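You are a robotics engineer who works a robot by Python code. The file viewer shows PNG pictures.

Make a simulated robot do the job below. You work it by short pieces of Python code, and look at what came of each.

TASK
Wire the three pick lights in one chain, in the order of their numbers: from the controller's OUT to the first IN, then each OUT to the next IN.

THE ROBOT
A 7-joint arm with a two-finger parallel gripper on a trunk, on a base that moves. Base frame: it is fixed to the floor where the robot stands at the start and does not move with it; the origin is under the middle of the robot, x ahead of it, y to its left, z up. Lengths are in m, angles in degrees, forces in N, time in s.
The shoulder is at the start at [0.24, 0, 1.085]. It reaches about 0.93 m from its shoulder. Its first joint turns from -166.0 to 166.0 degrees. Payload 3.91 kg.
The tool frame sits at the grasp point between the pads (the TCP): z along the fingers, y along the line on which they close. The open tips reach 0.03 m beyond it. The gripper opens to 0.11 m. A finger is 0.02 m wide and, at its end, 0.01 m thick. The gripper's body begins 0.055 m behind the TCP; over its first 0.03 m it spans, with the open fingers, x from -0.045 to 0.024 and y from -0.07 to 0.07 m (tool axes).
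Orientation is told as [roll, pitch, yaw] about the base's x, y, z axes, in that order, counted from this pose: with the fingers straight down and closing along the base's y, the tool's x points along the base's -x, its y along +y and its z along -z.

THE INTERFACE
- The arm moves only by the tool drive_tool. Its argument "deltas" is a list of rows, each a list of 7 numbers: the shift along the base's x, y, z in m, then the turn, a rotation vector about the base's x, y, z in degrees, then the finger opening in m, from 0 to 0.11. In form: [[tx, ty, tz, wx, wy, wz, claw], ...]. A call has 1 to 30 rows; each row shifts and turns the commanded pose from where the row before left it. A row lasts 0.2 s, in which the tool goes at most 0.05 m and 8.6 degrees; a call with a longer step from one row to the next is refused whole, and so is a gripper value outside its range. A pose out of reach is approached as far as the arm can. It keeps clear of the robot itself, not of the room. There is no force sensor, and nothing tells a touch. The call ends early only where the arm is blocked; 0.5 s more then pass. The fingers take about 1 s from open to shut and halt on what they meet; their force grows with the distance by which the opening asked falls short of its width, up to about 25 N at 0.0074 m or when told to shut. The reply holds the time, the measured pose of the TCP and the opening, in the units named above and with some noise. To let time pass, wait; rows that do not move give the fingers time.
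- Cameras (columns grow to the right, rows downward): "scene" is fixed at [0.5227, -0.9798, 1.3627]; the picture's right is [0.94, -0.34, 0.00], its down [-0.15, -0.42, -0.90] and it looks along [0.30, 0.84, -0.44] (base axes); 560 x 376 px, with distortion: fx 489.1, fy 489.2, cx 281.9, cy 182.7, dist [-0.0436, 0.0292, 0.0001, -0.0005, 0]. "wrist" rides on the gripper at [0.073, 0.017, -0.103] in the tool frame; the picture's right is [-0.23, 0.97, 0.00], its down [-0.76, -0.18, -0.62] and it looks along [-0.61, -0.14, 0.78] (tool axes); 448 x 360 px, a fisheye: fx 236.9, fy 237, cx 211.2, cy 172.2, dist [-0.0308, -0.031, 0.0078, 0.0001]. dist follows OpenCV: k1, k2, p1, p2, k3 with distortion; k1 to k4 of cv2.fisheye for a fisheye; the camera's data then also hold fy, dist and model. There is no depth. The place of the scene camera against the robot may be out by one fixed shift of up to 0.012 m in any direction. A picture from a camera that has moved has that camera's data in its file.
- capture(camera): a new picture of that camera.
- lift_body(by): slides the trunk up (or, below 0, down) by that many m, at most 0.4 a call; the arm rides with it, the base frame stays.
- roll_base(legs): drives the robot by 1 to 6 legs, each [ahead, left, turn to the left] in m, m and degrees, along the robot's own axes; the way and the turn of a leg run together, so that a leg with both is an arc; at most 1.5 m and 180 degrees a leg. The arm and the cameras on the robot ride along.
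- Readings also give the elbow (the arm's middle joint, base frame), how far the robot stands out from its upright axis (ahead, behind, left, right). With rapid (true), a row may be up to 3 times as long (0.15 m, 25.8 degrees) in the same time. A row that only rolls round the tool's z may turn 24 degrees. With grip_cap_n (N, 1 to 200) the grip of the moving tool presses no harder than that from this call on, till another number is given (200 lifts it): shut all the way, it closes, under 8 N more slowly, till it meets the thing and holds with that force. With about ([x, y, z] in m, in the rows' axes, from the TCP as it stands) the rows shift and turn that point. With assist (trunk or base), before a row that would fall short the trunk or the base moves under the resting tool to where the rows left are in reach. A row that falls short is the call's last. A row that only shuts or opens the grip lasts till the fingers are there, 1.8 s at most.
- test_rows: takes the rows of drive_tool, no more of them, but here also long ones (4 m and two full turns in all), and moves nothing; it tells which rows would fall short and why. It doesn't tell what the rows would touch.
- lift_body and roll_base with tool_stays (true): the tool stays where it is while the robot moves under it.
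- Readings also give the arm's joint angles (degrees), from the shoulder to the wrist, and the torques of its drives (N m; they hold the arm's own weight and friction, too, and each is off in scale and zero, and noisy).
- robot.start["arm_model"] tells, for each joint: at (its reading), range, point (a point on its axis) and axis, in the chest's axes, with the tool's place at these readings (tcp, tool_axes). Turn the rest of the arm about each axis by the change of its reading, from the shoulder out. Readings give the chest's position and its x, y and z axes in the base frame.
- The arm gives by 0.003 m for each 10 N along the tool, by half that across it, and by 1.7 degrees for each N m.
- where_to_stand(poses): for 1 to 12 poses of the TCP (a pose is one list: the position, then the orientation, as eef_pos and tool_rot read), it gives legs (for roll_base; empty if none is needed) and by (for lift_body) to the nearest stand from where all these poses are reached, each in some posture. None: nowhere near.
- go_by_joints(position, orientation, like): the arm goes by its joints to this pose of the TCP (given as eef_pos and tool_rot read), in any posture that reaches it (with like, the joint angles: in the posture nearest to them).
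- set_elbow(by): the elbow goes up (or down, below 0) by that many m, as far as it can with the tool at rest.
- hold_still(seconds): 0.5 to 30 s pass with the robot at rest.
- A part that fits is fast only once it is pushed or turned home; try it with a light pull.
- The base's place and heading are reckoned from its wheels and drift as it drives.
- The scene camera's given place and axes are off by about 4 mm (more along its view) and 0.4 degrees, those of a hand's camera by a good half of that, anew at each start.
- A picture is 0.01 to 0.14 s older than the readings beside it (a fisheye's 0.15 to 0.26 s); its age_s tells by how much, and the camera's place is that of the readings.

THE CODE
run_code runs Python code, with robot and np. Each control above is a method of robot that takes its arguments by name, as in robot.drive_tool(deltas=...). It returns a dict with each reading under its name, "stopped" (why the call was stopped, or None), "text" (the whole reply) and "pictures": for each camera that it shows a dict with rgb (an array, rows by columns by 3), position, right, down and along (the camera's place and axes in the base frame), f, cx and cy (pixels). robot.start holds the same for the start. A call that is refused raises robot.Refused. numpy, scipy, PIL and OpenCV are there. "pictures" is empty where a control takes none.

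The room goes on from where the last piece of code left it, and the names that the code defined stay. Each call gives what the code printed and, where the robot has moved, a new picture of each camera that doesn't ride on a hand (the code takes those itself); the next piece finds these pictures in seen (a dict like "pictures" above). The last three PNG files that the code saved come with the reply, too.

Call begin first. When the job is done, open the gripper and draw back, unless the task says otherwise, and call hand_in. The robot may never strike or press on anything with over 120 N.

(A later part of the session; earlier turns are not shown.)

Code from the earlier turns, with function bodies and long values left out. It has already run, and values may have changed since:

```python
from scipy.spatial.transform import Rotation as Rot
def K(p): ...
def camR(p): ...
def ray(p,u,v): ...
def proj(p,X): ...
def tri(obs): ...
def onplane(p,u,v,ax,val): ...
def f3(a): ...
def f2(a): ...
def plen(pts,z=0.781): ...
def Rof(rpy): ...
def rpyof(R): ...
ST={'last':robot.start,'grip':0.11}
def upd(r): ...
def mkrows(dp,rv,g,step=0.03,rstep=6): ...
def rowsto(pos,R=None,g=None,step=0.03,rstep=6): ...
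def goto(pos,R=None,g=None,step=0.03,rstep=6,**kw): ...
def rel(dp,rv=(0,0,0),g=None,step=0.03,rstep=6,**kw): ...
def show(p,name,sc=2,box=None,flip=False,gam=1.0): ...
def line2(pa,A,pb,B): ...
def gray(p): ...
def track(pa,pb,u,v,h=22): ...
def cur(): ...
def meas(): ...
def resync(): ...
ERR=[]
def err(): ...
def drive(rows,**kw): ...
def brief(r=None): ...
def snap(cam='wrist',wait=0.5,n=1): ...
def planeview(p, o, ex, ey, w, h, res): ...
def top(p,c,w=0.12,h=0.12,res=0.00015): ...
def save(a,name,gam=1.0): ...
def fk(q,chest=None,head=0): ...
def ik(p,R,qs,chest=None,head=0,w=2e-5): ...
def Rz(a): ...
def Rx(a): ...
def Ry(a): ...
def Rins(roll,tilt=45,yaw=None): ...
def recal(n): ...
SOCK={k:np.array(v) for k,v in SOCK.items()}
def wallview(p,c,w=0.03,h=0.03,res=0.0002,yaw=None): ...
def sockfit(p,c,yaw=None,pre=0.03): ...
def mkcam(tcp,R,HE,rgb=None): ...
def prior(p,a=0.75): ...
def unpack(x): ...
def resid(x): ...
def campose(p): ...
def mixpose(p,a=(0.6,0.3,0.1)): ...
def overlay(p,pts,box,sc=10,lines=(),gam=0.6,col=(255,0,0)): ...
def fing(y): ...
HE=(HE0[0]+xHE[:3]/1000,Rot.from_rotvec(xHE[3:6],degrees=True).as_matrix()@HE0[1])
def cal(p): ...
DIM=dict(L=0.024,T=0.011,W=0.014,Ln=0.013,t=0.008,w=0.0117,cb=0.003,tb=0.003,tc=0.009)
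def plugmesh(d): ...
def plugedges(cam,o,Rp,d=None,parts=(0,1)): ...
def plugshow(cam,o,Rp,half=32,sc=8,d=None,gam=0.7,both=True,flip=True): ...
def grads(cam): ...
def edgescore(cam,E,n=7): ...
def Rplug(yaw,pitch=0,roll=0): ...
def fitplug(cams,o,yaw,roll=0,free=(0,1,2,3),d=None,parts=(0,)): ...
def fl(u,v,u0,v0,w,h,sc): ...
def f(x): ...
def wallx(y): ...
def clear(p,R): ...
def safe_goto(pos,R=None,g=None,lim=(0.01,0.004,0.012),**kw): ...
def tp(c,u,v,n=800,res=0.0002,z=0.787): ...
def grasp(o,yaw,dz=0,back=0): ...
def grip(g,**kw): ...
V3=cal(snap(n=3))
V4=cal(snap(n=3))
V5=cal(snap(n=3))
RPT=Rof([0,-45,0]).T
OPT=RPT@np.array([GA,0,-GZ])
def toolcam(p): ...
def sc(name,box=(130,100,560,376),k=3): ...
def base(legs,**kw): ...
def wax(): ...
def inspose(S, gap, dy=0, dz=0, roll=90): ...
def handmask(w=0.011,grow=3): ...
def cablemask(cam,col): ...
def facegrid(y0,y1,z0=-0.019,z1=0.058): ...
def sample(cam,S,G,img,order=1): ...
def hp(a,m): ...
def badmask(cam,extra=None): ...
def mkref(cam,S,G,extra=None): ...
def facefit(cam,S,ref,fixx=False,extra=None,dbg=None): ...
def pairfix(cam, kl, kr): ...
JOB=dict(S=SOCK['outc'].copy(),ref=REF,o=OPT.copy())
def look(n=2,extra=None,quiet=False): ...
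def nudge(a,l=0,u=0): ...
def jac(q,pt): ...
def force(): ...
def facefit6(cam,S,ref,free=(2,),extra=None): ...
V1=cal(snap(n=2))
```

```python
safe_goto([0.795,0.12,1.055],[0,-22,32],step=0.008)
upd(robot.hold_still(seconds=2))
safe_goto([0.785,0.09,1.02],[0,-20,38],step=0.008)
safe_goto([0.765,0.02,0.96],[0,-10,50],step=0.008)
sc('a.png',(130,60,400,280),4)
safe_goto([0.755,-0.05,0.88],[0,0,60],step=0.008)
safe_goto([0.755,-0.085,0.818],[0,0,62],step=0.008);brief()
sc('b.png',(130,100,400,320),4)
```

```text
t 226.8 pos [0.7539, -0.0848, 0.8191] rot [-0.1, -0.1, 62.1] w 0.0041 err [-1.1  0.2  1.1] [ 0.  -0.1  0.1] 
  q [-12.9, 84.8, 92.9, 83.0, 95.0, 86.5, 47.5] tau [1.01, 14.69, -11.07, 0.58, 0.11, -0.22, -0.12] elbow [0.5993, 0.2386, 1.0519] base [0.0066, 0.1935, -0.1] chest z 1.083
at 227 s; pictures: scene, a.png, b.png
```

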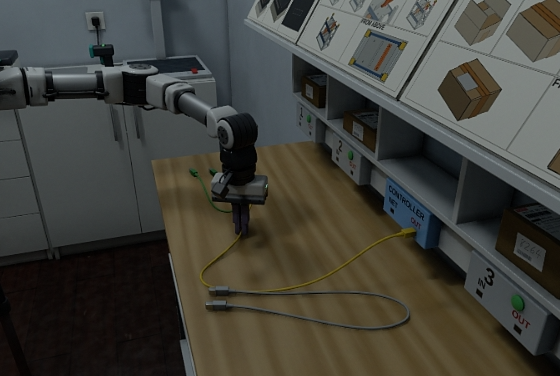

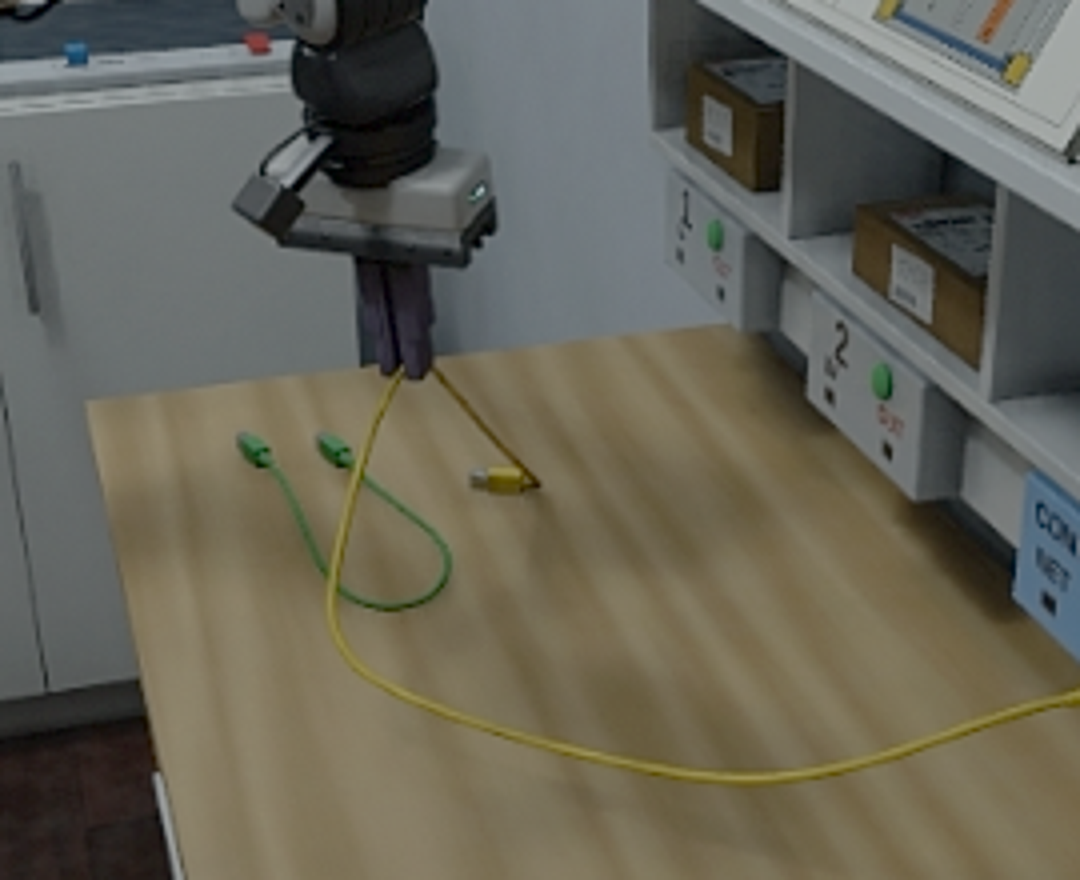

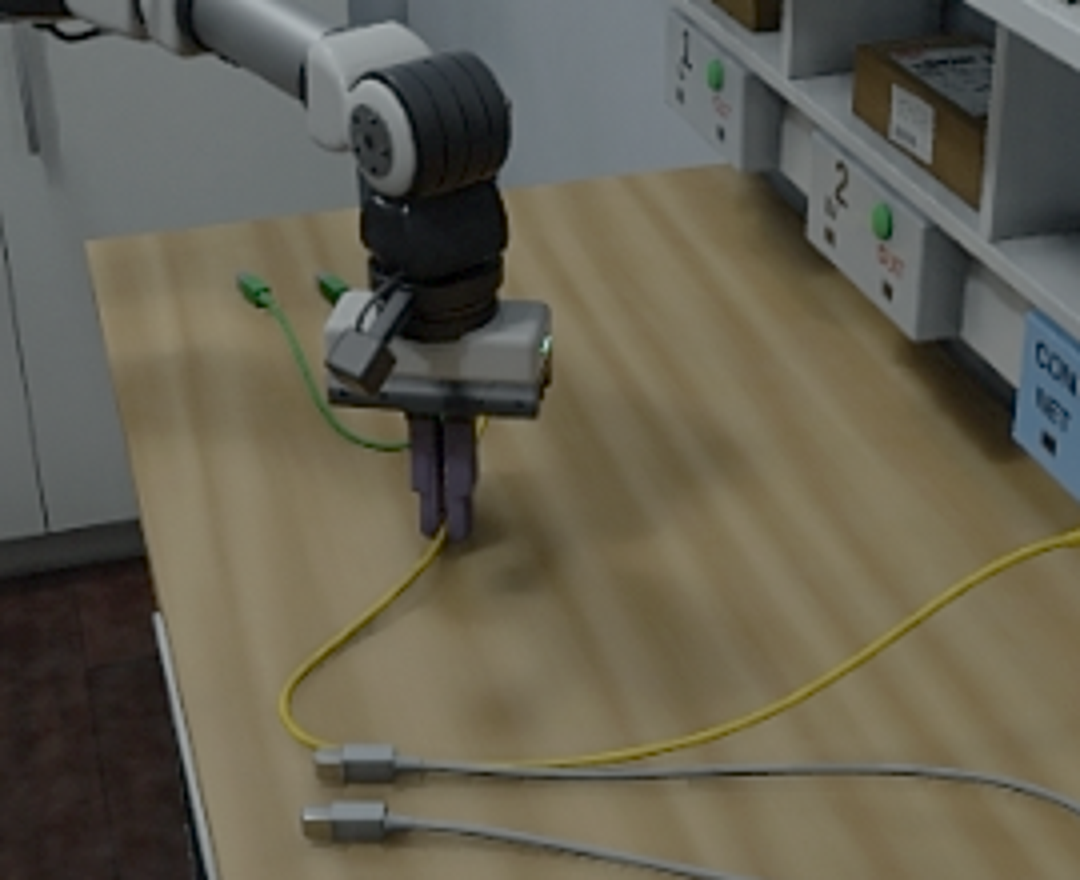

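```python
goto([0.755,-0.085,0.8125],step=0.004)
grip(0.012);grip(0.03,grip_cap_n=200)
goto([0.755,-0.085,0.87],step=0.015)
safe_goto([0.80,0.08,0.90],[0,-10,62],g=0.09);brief()
V1=cal(snap(n=3));save(top(V1,[0.80,0.08,0.787],0.32,0.32,0.0004),'t.png',0.8);show(V1,'w.png',2,flip=True)
```

```text
t 231.9 pos [0.8024, 0.0808, 0.9025] rot [-0.2, -9.7, 62.1] w 0.0899 err [2.4 0.8 2.5] [-0.4 -0.   0.1] 
  q [-29.7, 92.6, 91.0, 89.3, 95.8, 94.0, 58.6] tau [1.6, 14.61, -10.92, -0.55, 0.33, 0.12, -0.11] elbow [0.5727, 0.3436, 1.1111] base [0.0066, 0.1935, -0.1] chest z 1.0939
at 232 s; pictures: scene, t.png, w.png
```

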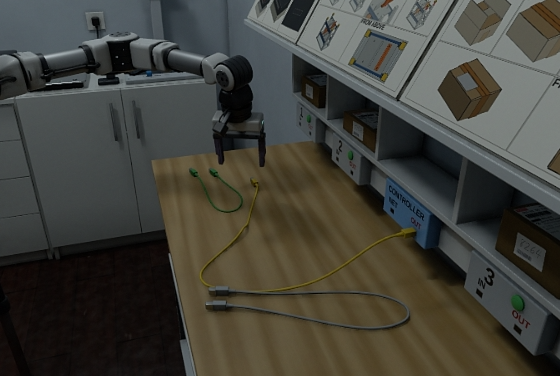

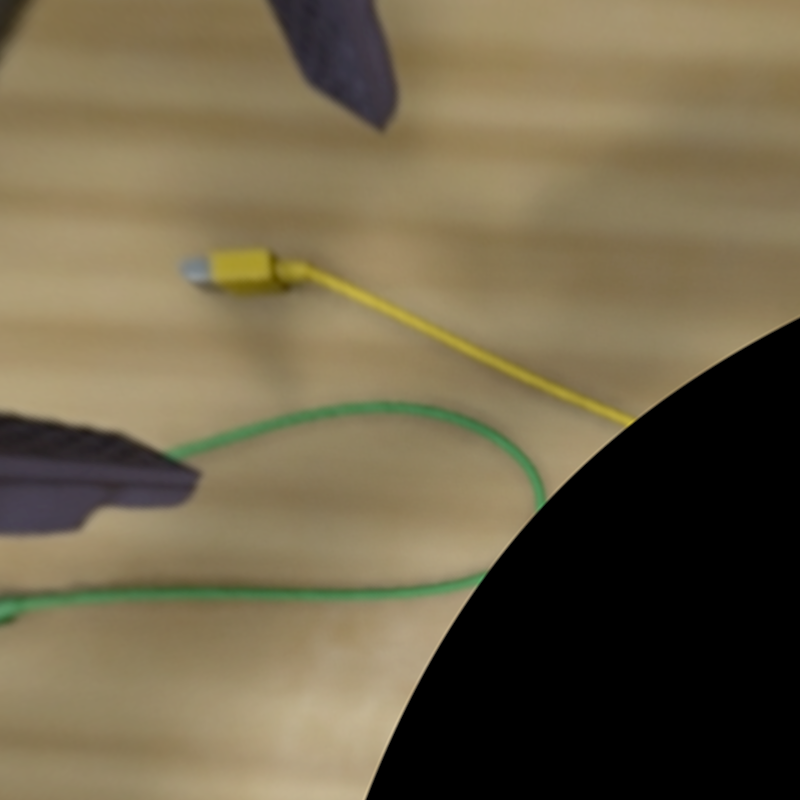

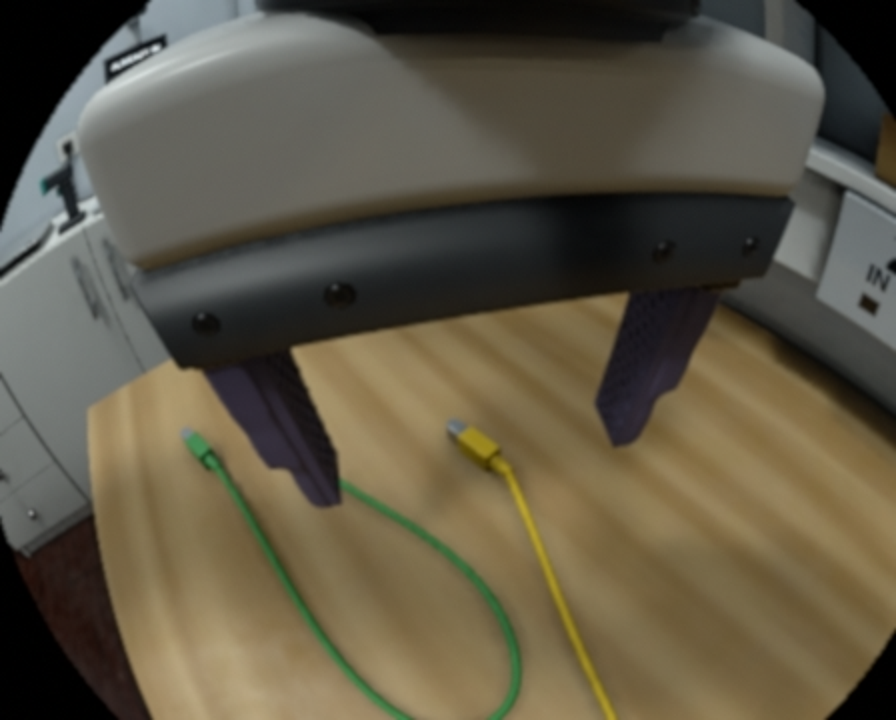

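```python
o=tp([0.80,0.08],213,268,res=0.0004,z=0.7855);print(o)
safe_goto(o+Rz(92)@[-0.005,0,0.065],[0,-15,92],g=0.07);brief()
V1=cal(snap(n=3))
r0=fitplug([V1],o,92,roll=90,free=(0,1,3));print(r0)
print(fitplug([V1],o+[0,0,0.0015],92,roll=0,free=(0,1,3)))
safe_goto(r0[0]+Rz(r0[1]-35)@[-0.02,0,0.045],[0,-40,r0[1]-35]);brief()
V2=cal(snap(n=3))
r1=fitplug([V1,V2],r0[0],r0[1],roll=90,free=(0,1,2,3,4,5));print(r1)
r2=fitplug([V1,V2],r0[0],r0[1],roll=90,free=(0,1,2,3));print(r2)
save([plugshow(v,r2[0],Rplug(*r2[1:4])) for v in(V1,V2)],'t.png')
```

```text
[0.8526 0.1546 0.7855]
t 234.0 pos [0.8516, 0.1498, 0.8525] rot [0.0, -14.9, 92.2] w 0.0699 err [-1.2  0.2  2. ] [-0.1 -0.   0.2] 
  q [-27.5, 89.6, 95.5, 73.5, 98.7, 95.8, 41.7] tau [1.06, 16.65, -10.15, -0.31, 0.36, 0.21, -0.13] elbow [0.5792, 0.3295, 1.0835] base [0.0066, 0.1935, -0.1] chest z 1.0889
(array([0.8521, 0.1534, 0.7855]), np.float64(92.61470646268518), np.float64(0.0), np.float64(90.0), np.float64(108.5993218754872))
(array([0.8504, 0.1519, 0.787 ]), np.float64(92.32546705449825), np.float64(0.0), np.float64(0.0), np.float64(134.18441024912067))
t 236.5 pos [0.8417, 0.1361, 0.8327] rot [-0.3, -40.3, 57.7] w 0.0699 err [ 0.3 -0.4  2.2] [ 0.1 -0.4 -0.1] 
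  q [-23.9, 95.5, 110.6, 89.1, 117.6, 92.2, 53.7] tau [1.1, 15.24, -9.97, -2.02, 0.84, 0.66, -0.17] elbow [0.5856, 0.31, 1.1126] base [0.0066, 0.1935, -0.1] chest z 1.0889
(array([0.8515, 0.1526, 0.7866]), np.float64(94.08160453477775), np.float64(0.24898915863306412), np.float64(92.66600419458918), np.float64(233.96808071826803))
(array([0.8518, 0.1527, 0.7868]), np.float64(93.80414735303646), np.float64(0.0), np.float64(90.0), np.float64(227.37155928204646))
at 237 s; pictures: scene, t.png
```

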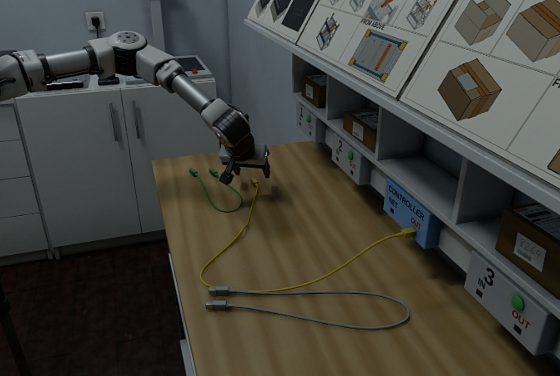

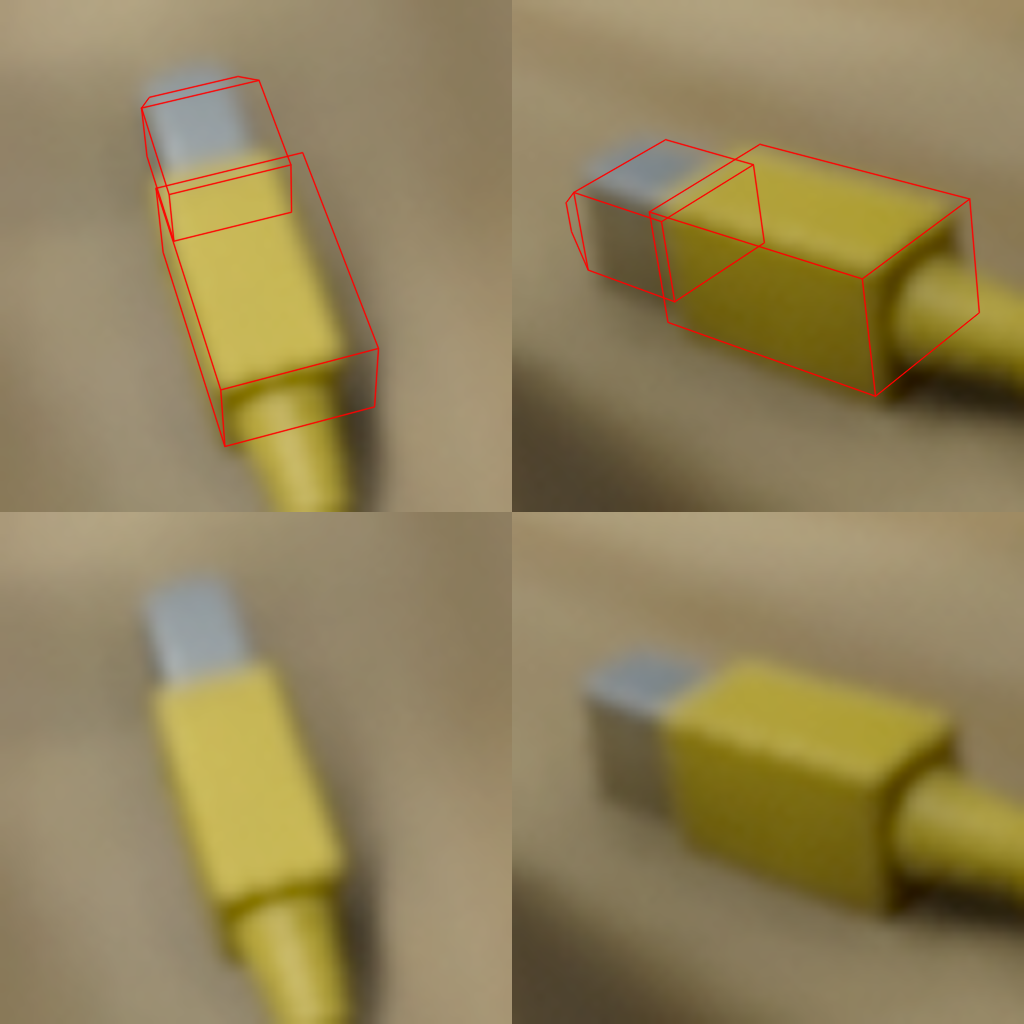

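```python
r1=fitplug([V1,V2],np.array([0.8504,0.1519,0.787]),92.3,free=(0,1,2,3,4,5));print(r1)
r2=fitplug([V1,V2],np.array([0.8504,0.1519,0.787]),92.3,free=(0,1,2,3));print(r2)
save([plugshow(v,r2[0],Rplug(*r2[1:4])) for v in(V1,V2)],'t.png')
print(np.array(ERR).mean(0))
```

```text
(array([0.8508, 0.1519, 0.7866]), np.float64(92.79306906545588), np.float64(-0.4557883584860922), np.float64(-3.3210934791671196), np.float64(267.65511999344926))
(array([0.8504, 0.1518, 0.7864]), np.float64(93.24582143209487), np.float64(0.0), np.float64(0.0), np.float64(264.64531944161126))
[-0.4656 -0.5643  1.696  -0.0055 -0.107   0.0025]
at 237 s; pictures: t.png
```

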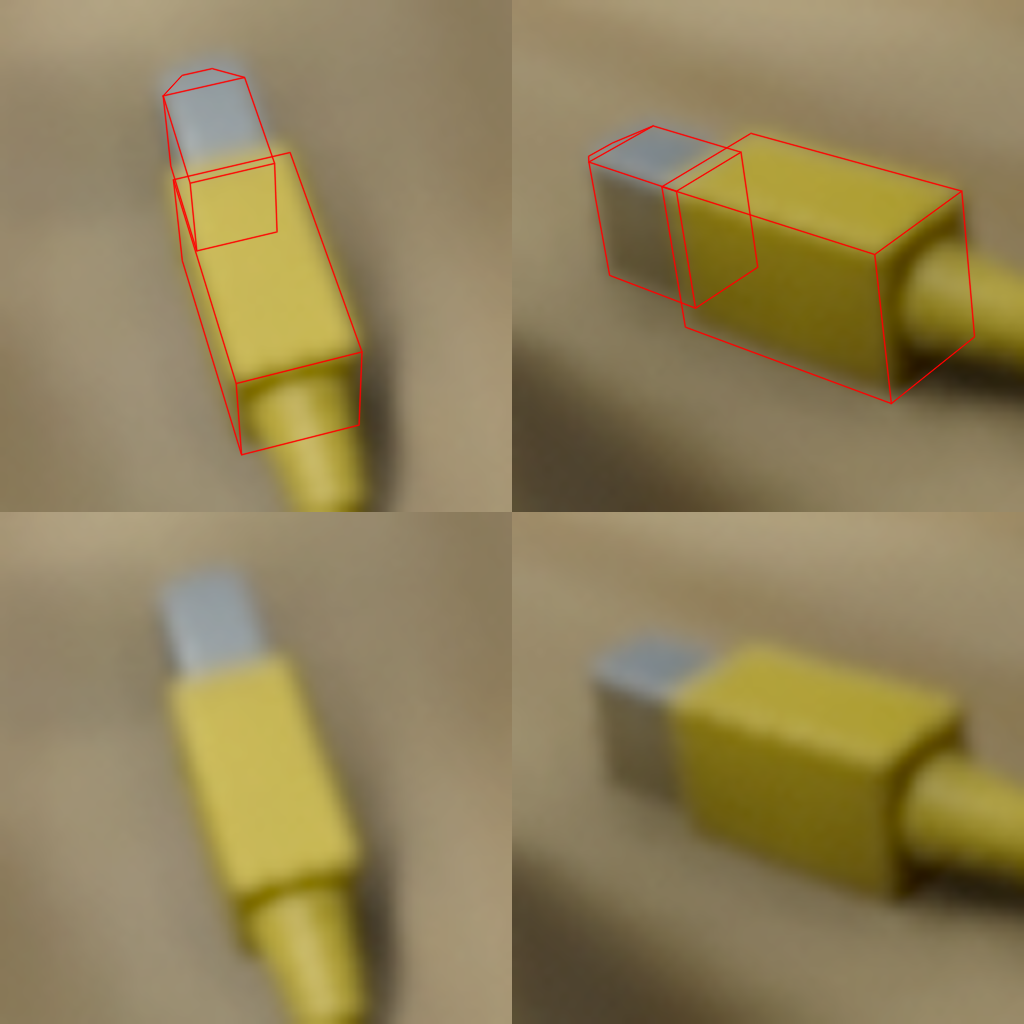

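```python
def inhand(p,d=None):
    # camera in the nominal plug frame; fit side and height offset of the plug
    c=mkcam(-RPT.T@OPT,RPT.T,HE,p['rgb']);r=fitplug([c],np.zeros(3),0,free=(1,2),d=d);return (r[0]*1000).round(2),round(r[4],1)
VREF=dict(pre=V3,closed=V4,lift=V5)
print('first grip',inhand(V3))
recal(12)
def descend(o,yaw,g=0.028):
    safe_goto(*grasp(o,yaw,0.025),g=g,lim=(0.01,0.002,0.012))
    goto(*grasp(o,yaw,0.008),step=0.01);goto(*grasp(o,yaw,0.0),step=0.004);brief()
    v=cal(snap(n=3));print('tcp',v['tcp'],'cmd',cur()[0],'in hand',inhand(v));return v
oYa=np.array([0.8505,0.1519,0.787]);yYa=93
V3=descend(oYa,yYa)
save([plugshow(toolcam(v),OPT,RPT,30,8) for v in (VREF['pre'],V3)],'t.png')
```

```text
first grip (array([ 0.  , -0.64, -0.14]), np.float64(125.7))
recal [-0.4867  0.1494  1.95   -0.0094 -0.1301  0.0512]
t 240.6 pos [0.8522, 0.1207, 0.8103] rot [0.1, -44.9, 92.9] w 0.0285 err [ 0.1 -0.4  0.8] [-0.1  0.1 -0. ] 
  q [-5.9, 89.8, 115.7, 55.9, 103.0, 104.4, 38.3] tau [1.07, 17.51, -6.88, -2.64, 0.7, 0.82, -0.14] elbow [0.6047, 0.199, 1.0736] base [0.0066, 0.1935, -0.1] chest z 1.0919
tcp [0.8522 0.121  0.8094] cmd [0.8521 0.1211 0.8095] in hand (array([0.  , 0.48, 0.2 ]), np.float64(153.1))
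at 241 s; pictures: scene, t.png
```

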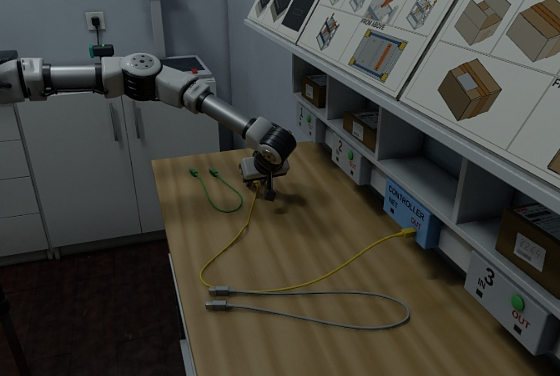

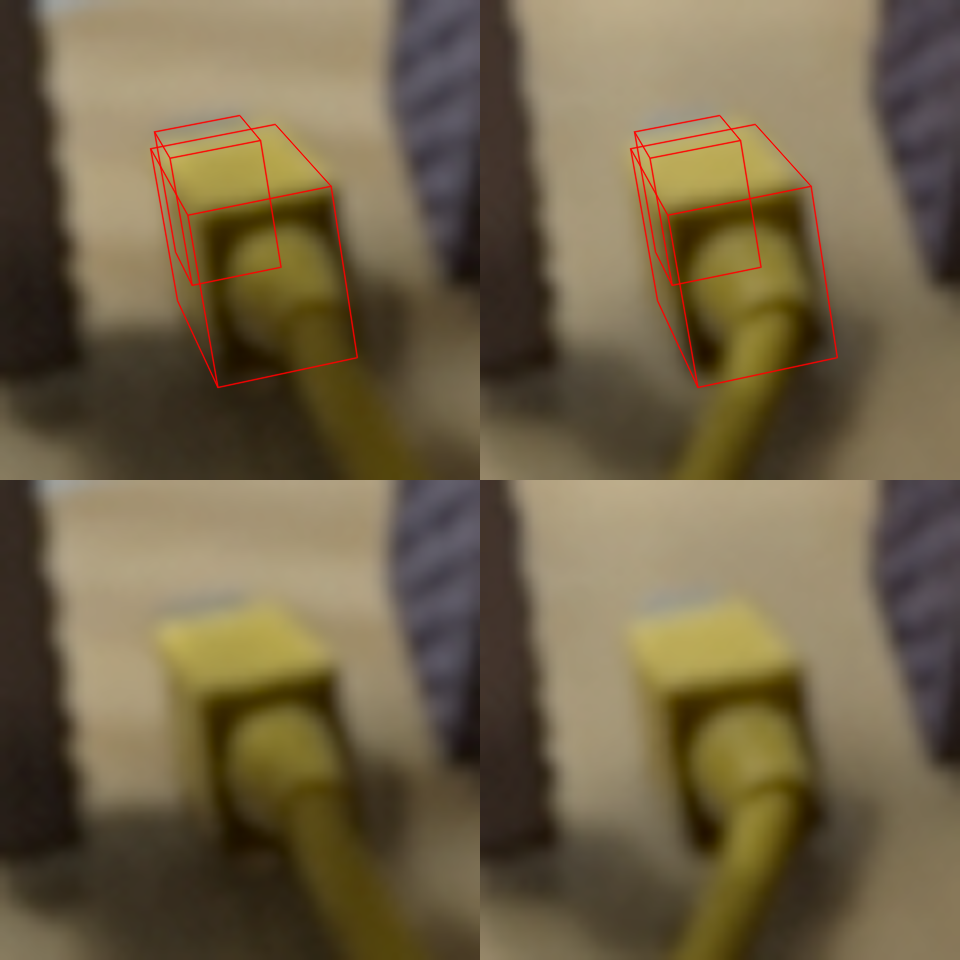

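```python
grip(0.016);grip(0.0);brief()
rel([0,0,0.04],step=0.01);V5=cal(snap(n=3))
safe_goto([0.87,0.17,0.91],[0,-45,45],step=0.015)
safe_goto([0.89,0.19,0.92],Rins(30),step=0.015)
safe_goto([0.90,0.19,0.905],Rins(90),step=0.015);brief()
I1=cal(snap(n=3));show(I1,'w.png',2)
save([plugshow(toolcam(v),OPT,RPT,30,8) for v in (VREF['lift'],V5,I1)],'t.png')
```

```text
t 242.7 pos [0.8521, 0.1208, 0.8103] rot [0.1, -44.9, 92.9] w 0.0108 err [-0.  -0.3  0.8] [-0.1  0.1 -0. ] 
  q [-6.0, 89.8, 115.7, 55.9, 103.0, 104.4, 38.2] tau [1.04, 17.7, -7.29, -2.79, 0.66, 0.88, -0.11] elbow [0.6047, 0.199, 1.0736] base [0.0066, 0.1935, -0.1] chest z 1.0919
t 251.8 pos [0.9001, 0.1883, 0.9037] rot [90.1, 0.4, -46.5] w 0.0108 err [ 0.1 -1.7 -1.3] [0.4 0.2 0. ] 
  q [-13.5, 105.2, 138.4, 89.7, 147.9, 99.2, 133.4] tau [1.35, 15.8, -7.02, -4.24, 1.0, 1.02, -0.12] elbow [0.5947, 0.2554, 1.1552] base [0.0066, 0.1935, -0.1] chest z 1.0849
at 252 s; pictures: scene, w.png, t.png
```

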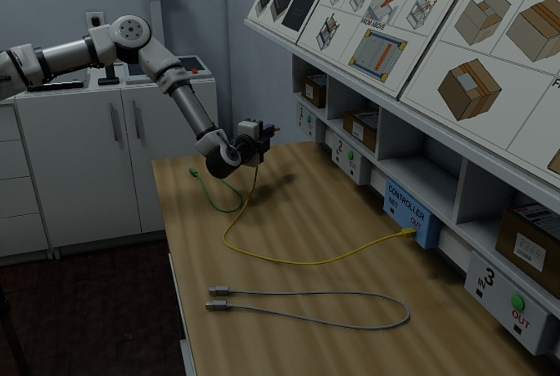

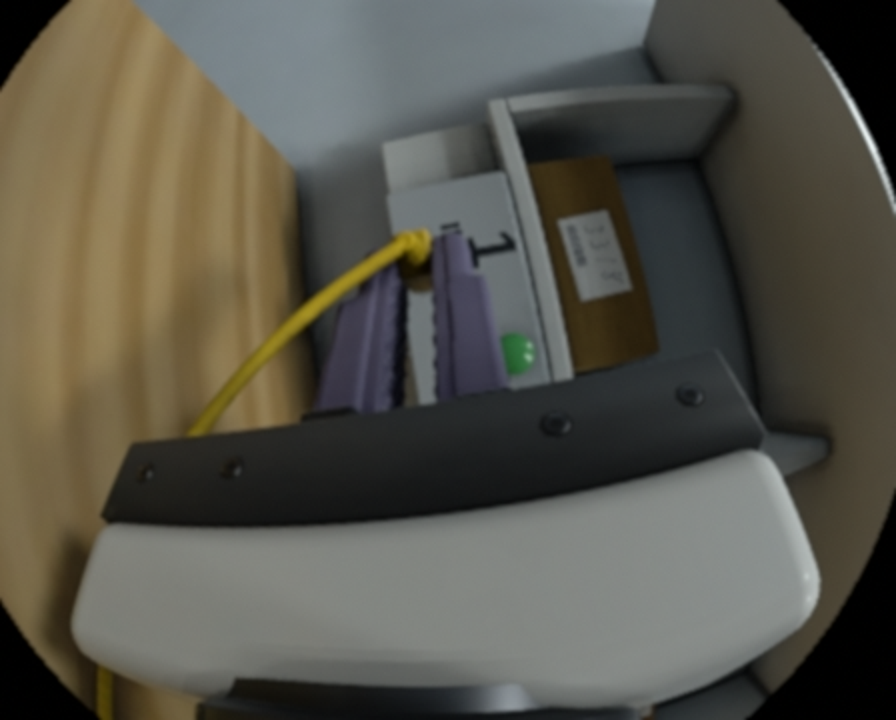

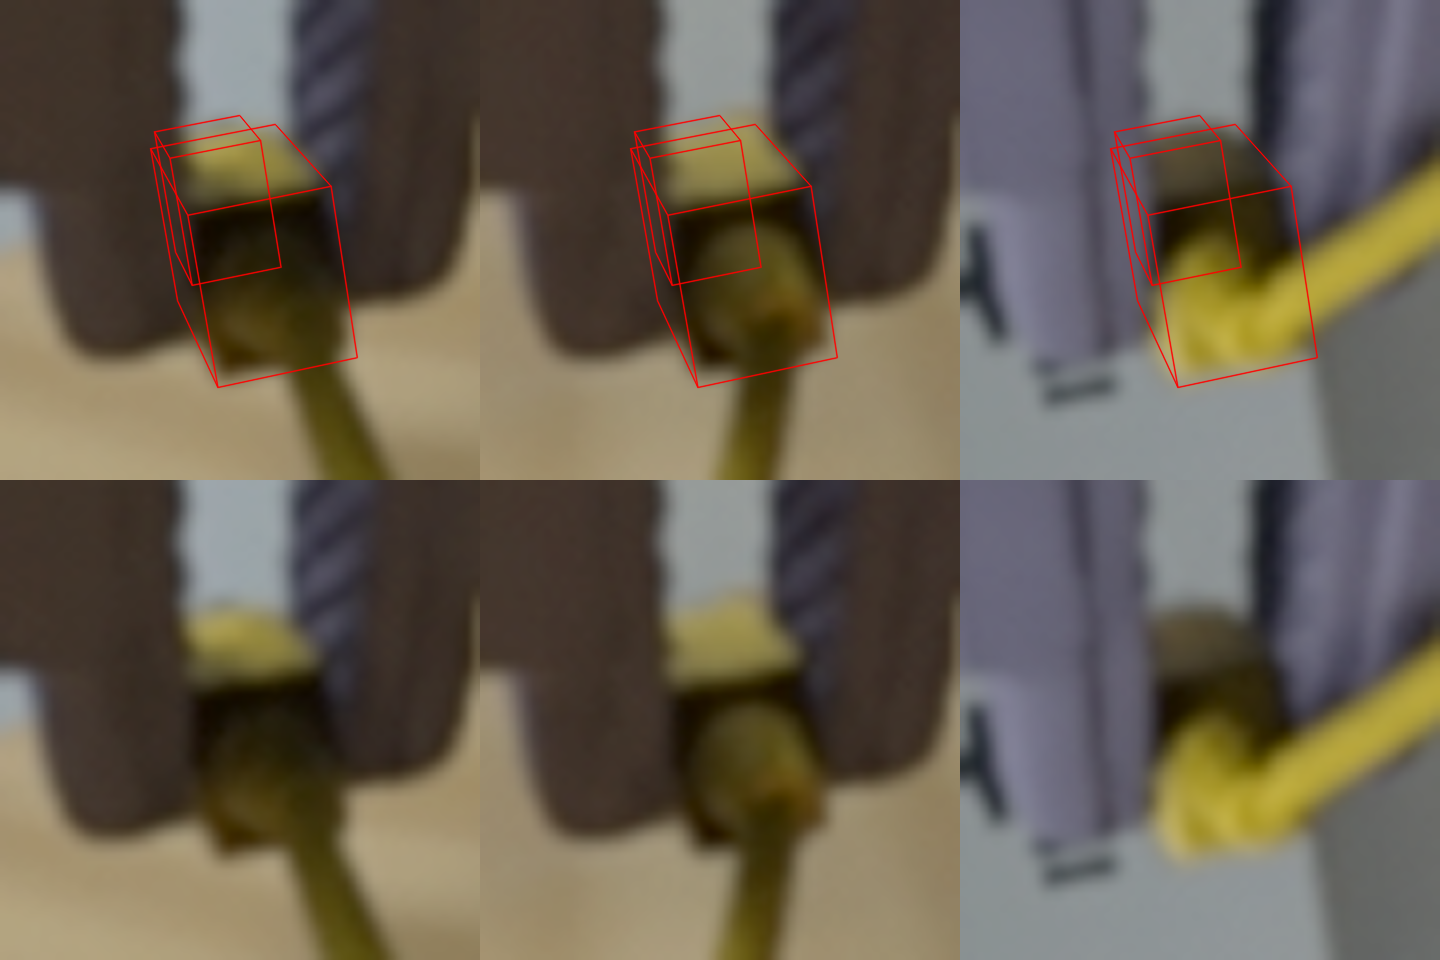

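```python
SOCK['in1']=np.array([1.018,0.25,0.8937]);SOCK['out1']=np.array([1.016,0.17,0.8937])
def refviews(S,lst):
    out=[]
    for gap,dy,dz in lst:
        safe_goto(*inspose(S,gap,dy,dz),step=0.02);out.append(cal(snap(n=3)))
    return out
REFS=refviews(SOCK['in1'],[(0.05,-0.145,0),(0.03,-0.065,0.0),(0.04,-0.02,0.033)])
for c in REFS:
    for k in('in1','out1'):
        try: print(k,sockfit(c,SOCK[k],pre=0.04))
        except Exception as e: print(k,e)
save(np.concatenate([wallview(c,SOCK['out1']+wax()@[0,0.04,0.02],0.2,0.09,0.00025) for c in REFS],0),'t.png',0.7)
```

```text
in1 (np.True_, array([203.8132,  36.6905]), array([12.0873,  8.3768,  2.3349,  1.891 ]), np.float64(0.029957638252135082), array([1.018 , 0.2482, 0.8947]))
out1 (np.True_, array([214.7902,  91.9431]), array([12.3672,  8.4687,  1.7992,  1.6893]), np.float64(0.019981278845506902), array([1.016 , 0.1699, 0.8944]))
in1 (np.True_, array([209.6864,  84.4801]), array([12.357 ,  8.4897,  1.7499,  1.5681]), np.float64(0.019400606575979657), array([1.0179, 0.2476, 0.8945]))
out1 (np.False_, array([252.0213, 355.8905]), array([  2.6288,   9.4734, 170.1025,   1.1658]), np.float64(0.00045854584651143737), array([ 1.0106, -0.0288,  0.8931]))
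in1 (np.False_, array([189.9041, 141.9677]), array([ 2.6619, 21.643 ,  5.6781,  1.9285]), np.float64(0.05997017097021294), array([1.0178, 0.2428, 0.8973]))
out1 (np.False_, array([197.3365, 193.85  ]), array([20.065 ,  6.4291,  8.2099,  1.6099]), np.float64(0.18940373469116278), array([1.0166, 0.1931, 0.8968]))
at 258 s; pictures: scene, t.png
```

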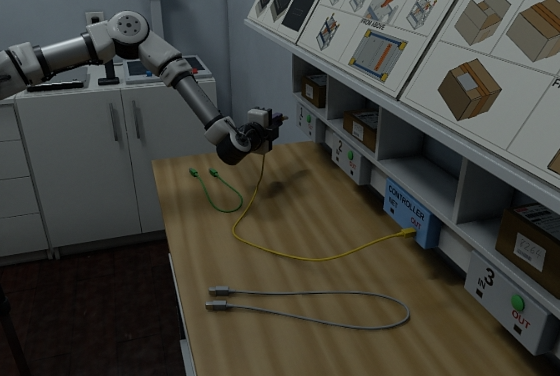

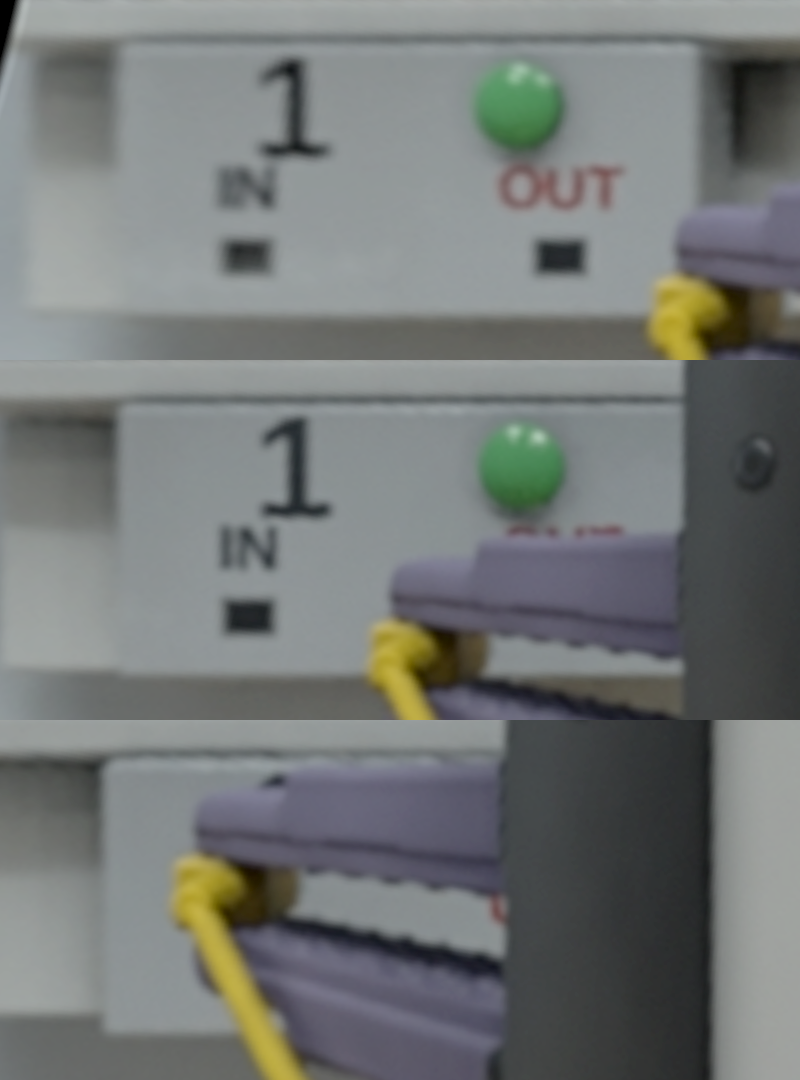

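```python
a,b=pairfix(REFS[0],'in1','out1');print(a,b)
GIN=facegrid(-0.112,0.037)
ra=mkref(REFS[0],a,GIN)
Sb,q=facefit(REFS[1],a,ra);print(Sb,q,facefit6(REFS[1],a,ra),facefit(I1,a,ra))
ok,uv,sz,rms,Sb2=sockfit(REFS[1],Sb);print(ok,Sb2)
rb=mkref(REFS[1],Sb2,GIN);print(facefit(I1,Sb2,rb,dbg='d.png'),facefit(REFS[0],Sb2,rb))
print(np.array(ERR[-6:]))
```

```text
True True [1.018  0.2482 0.8947] [1.016  0.1699 0.8944] spacing 0.07829943561446091
[1.0229 0.2521 0.8944] [1.0209 0.1722 0.8941]
[1.0226 0.2502 0.8942] 0.26 (array([1.0225, 0.2502, 0.8942]), array([0.2127]), 0.26) (array([1.0196, 0.2498, 0.8937]), 0.28)
True [1.0226 0.25   0.8941]
(array([1.0199, 0.2496, 0.8936]), 0.21) (array([1.0228, 0.2519, 0.8942]), 0.26)
[[-1.7    -0.1    -1.     -0.1207  0.0208 -0.1706]
 [-0.1     0.7    -0.8    -0.0384  0.3169 -0.2263]
 [ 0.1    -1.7    -1.3     0.3591  0.2026  0.0497]
 [-0.7038  0.2826 -2.6     0.2177  0.2064  0.05  ]
 [-0.5604 -1.0472 -0.9     0.2177  0.2064  0.05  ]
 [-2.7813 -1.2012 -1.6     0.0765  0.2101 -0.0498]]
at 258 s; pictures: d.png
```

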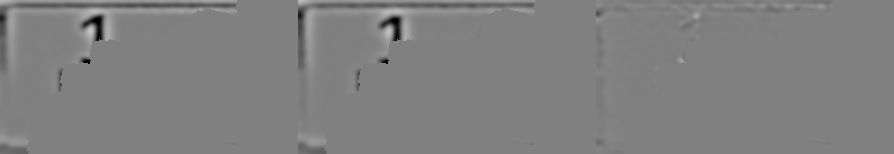

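```python
REFS+=refviews(SOCK['in1'],[(0.09,-0.07,0.0),(0.11,-0.15,0.0),(0.025,-0.13,0.0),(0.012,-0.05,0.0)])
def socktri(views,k):
    ob=[]
    for i,c in enumerate(views):
        try: ok,uv,sz,rms,X=sockfit(c,SOCK[k],pre=0.034)
        except Exception: continue
        if ok: ob.append((c,*uv));print(' ',k,i,X,uv.round(1),round(rms,3))
    X,r=tri(ob);print(k,X,r);return X
a=socktri(REFS,'in1');b=socktri(REFS,'out1');print(np.linalg.norm(a-b),np.degrees(np.arctan2(a[0]-b[0],a[1]-b[1])))
```

```text
in1 0 [1.018  0.2482 0.8947] [203.8  36.7] 0.03
  in1 1 [1.0179 0.2476 0.8945] [209.7  84.5] 0.019
  in1 3 [1.018  0.2494 0.8942] [217.  101.5] 0.019
  in1 4 [1.018  0.2484 0.8939] [209.6  58.9] 0.023
  in1 5 [1.0179 0.247  0.8945] [198.1  35.1] 0.035
  in1 6 [1.018  0.2485 0.8943] [207.3  87.4] 0.02
in1 [1.0212 0.2502 0.8941] [0.0006, 0.0008, 0.0005, 0.0004, 0.0004, 0.0001]
  out1 0 [1.016  0.1699 0.8944] [214.8  91.9] 0.02
  out1 4 [1.016  0.1697 0.8938] [219.3 108.2] 0.018
  out1 5 [1.016  0.1691 0.8945] [209.6  96.3] 0.017
out1 [1.0191 0.1709 0.894 ] [0.0004, 0.0004, 0.0004]
0.07928587671161029 1.5141063517486035
at 266 s; pictures: scene
```

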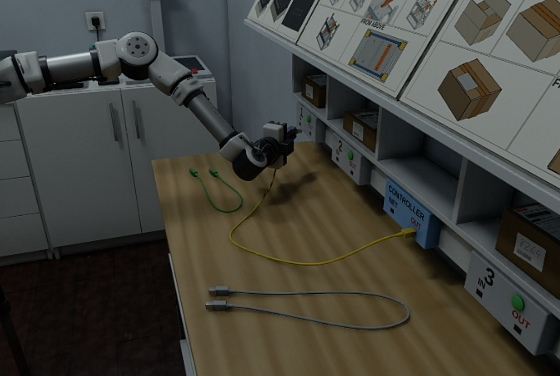

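```python
SOCK['in1']=np.array([1.022,0.2504,0.8941]);SOCK['out1']=np.array([1.0198,0.1708,0.8941])
def setjob(k,refcam,G,aim=(-1.0,0.0),extra=None):
    ok,uv,sz,rms,X=sockfit(refcam,SOCK[k]);assert ok,(sz,rms)
    JOB.clear();JOB.update(k=k,S=SOCK[k].copy(),ref=mkref(refcam,X,G,extra),o=OPT.copy(),aim=np.array(aim),extra=extra)
def look(n=2,quiet=False,dbg=None):
    c=cal(snap(n=n));S,q=facefit(c,JOB['S'],JOB['ref'],fixx=True,extra=JOB.get('extra'),dbg=dbg)
    tip=c['tcp']+c['R']@(JOB['o']+RPT@[DIM['Ln'],0,0])
    e=wax().T@(tip-S)*1000
    ctip=cur()[0]+cur()[1]@(JOB['o']+RPT@[DIM['Ln'],0,0]);ce=wax().T@(ctip-JOB['S'])*1000
    ang=Rot.from_matrix(wax().T@c['R']@Rins(JOB.get('roll',90)).T@wax()).as_rotvec(degrees=True)
    JOB['F']=force() if 'tau0' in JOB else np.zeros(3)
    if not quiet: print('tip-socket',e.round(2),'cmd',ce.round(1),'ang',ang.round(2),'fit',q,'S',((S-JOB['S'])*1000).round(1),'w',ST['last']['gripper_width'],'F',JOB['F'])
    JOB['cam']=c;JOB['Sn']=S;JOB['e']=e;JOB['ce']=ce;return e
def tare():
    JOB['tau0']=np.mean([upd(robot.hold_still(seconds=0.5))['joint torques'] for i in range(3)],0)
def lineup():
    a=JOB['aim']/1000;ro=JOB.get('roll',90)
    safe_goto(*inspose(JOB['S'],0.02,a[0],a[1],ro),step=0.02)
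    safe_goto(*inspose(JOB['S'],0.008,a[0],a[1],ro),step=0.005,lim=(0.01,0.004,0.008));e=look(dbg='d.png')
    for i in range(4):
        d=JOB['aim']-e[1:]
        if i>0 and np.abs(d).max()<0.45: break
        nudge(1.2 if i<2 else 0,*d);e=look()
    tare()
recal(8)
setjob('in1',REFS[-1],GIN,aim=(-0.8,0));lineup()
save([plugshow(toolcam(v),OPT,RPT,30,8) for v in (I1,JOB['cam'])],'t.png')
```

```text
recal [-1.0429 -0.9463 -0.875   0.1905  0.1806  0.05  ]
tip-socket [-6.75 -0.79 -0.12] cmd [-8.  -0.8  0. ] ang [-0.12 -0.25  0.1 ] fit 0.2 S [ 0.   0.4 -0.8] w 0.0107 F [0. 0. 0.]
tip-socket [-6.3  -1.26 -0.29] cmd [-6.8 -0.8  0.1] ang [-0.09 -0.29  0.07] fit 0.2 S [ 0.   1.  -0.5] w 0.0107 F [0. 0. 0.]
tip-socket [-3.58  0.01  0.64] cmd [-5.6 -0.4  0.4] ang [-0.16 -0.25 -0.04] fit 0.2 S [ 0.   0.8 -0. ] w 0.0107 F [0. 0. 0.]
tip-socket [-4.88 -2.    0.46] cmd [-5.6 -1.2 -0.2] ang [-0.1  -0.34  0.09] fit 0.2 S [0.  0.9 0. ] w 0.0107 F [0. 0. 0.]
tip-socket [-3.6  -0.79  0.53] cmd [-5.6  0.  -0.7] ang [-0.03 -0.34  0.21] fit 0.2 S [ 0.   0.5 -0.3] w 0.0107 F [0. 0. 0.]
at 274 s; pictures: scene, d.png, t.png
```

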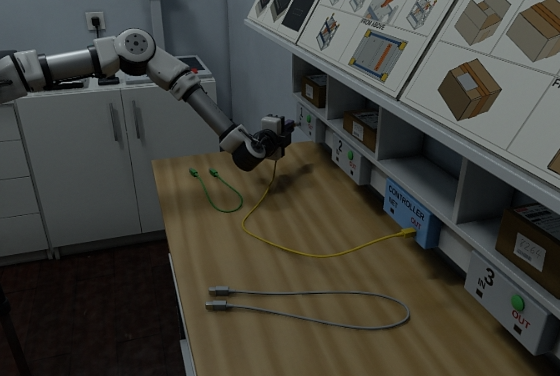

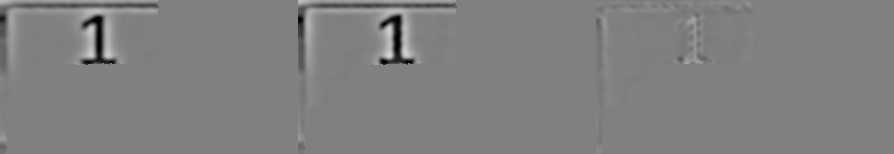

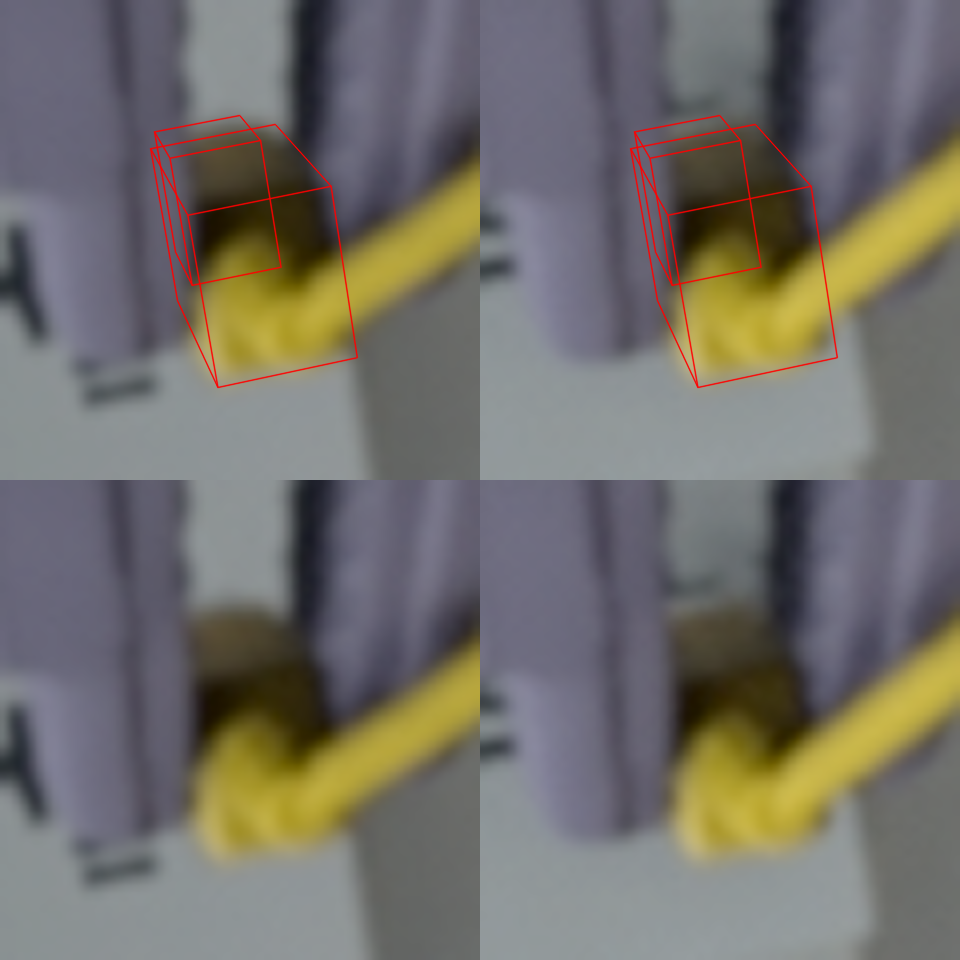

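```python
def push(Fmax=27,n=18):
    for i in range(n):
        F=JOB['F'];e=JOB['e']
        lat=-np.clip(F[1:]-[0,-0.1*F[0]],-4,4)*0.12*(np.abs(F[1:]-[0,-0.1*F[0]])>1.2)
        nudge(2 if F[0]<17 else 1.5,*lat);e=look()
        F=JOB['F']
        if F[0]>12 and e[0]<1.5: print('blocked at the face');return False
        if F[0]>Fmax: return True
    return False
JOB['F']=np.zeros(3);print(push())
save([plugshow(toolcam(v),OPT,RPT,30,8) for v in (I1,JOB['cam'])],'t.png')
```

```text
tip-socket [-2.84 -0.3  -0.6 ] cmd [-3.6  0.  -0.7] ang [-0.04 -0.35 -0.02] fit 0.2 S [ 0.   0.2 -0.3] w 0.0107 F [-0.2 -0.2 -0.1]
tip-socket [-0.48 -0.01 -0.77] cmd [-1.6  0.  -0.7] ang [-0.07 -0.27  0.02] fit 0.21 S [ 0.   0.9 -0.9] w 0.0107 F [ 0.3 -0.   0.1]
tip-socket [ 1.33 -0.37  0.03] cmd [ 0.4  0.  -0.7] ang [-0.07 -0.29  0.09] fit 0.2 S [ 0.   0.6 -0.6] w 0.0107 F [ 0.2 -0.9  0.8]
tip-socket [ 2.34 -0.43  0.03] cmd [ 2.4  0.  -0.7] ang [-0.16 -0.28  0.31] fit 0.21 S [ 0.   0.3 -0.9] w 0.0107 F [ 5.1 -1.   0.1]
tip-socket [ 3.23 -0.45 -0.02] cmd [ 4.4  0.  -0.7] ang [-0.07 -0.36  0.44] fit 0.22 S [ 0.   1.  -0.5] w 0.0107 F [ 7.5 -0.9 -0.2]
tip-socket [ 6.54 -0.11  0.21] cmd [ 6.4  0.  -0.7] ang [-0.04 -0.3   0.47] fit 0.21 S [ 0.   0.4 -0.3] w 0.0107 F [ 6.7 -1.1  0.2]
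tip-socket [ 7.02 -0.28  0.09] cmd [ 8.4  0.  -0.7] ang [-0.07 -0.26  0.61] fit 0.21 S [ 0.   0.1 -0.9] w 0.0107 F [10.8 -1.1  0.2]
tip-socket [ 8.2  -0.05  0.23] cmd [10.4  0.  -0.8] ang [ 0.04 -0.23  0.74] fit 0.22 S [-0.  -0.2 -1.1] w 0.0107 F [13.7 -1.3 -0.2]
tip-socket [11.56 -0.13  0.19] cmd [12.4  0.2 -0.8] ang [-0.11 -0.27  0.74] fit 0.22 S [0.  0.3 0.2] w 0.0107 F [13.2 -0.7 -0.7]
tip-socket [12.66 -0.08  0.21] cmd [14.4  0.2 -0.8] ang [-0.07 -0.33  0.6 ] fit 0.22 S [ 0.   0.1 -0.3] w 0.0107 F [13.2 -0.3 -0.7]
tip-socket [13.11  0.12  0.29] cmd [16.4  0.2 -0.8] ang [ 0.04 -0.29  0.85] fit 0.23 S [-0.  -0.1 -0.1] w 0.0107 F [20.1 -0.5 -1.5]
tip-socket [12.4  -0.12  0.15] cmd [17.9  0.2 -0.8] ang [-0.04 -0.34  1.  ] fit 0.22 S [ 0.   0.6 -0.5] w 0.0107 F [25.4  0.3 -2.3]
tip-socket [12.88  0.12  0.21] cmd [19.4  0.2 -0.8] ang [ 0.04 -0.31  1.19] fit 0.22 S [ 0.   0.1 -0.3] w 0.0107 F [33.5  0.7 -3.5]
True
at 288 s; pictures: scene, t.png
```

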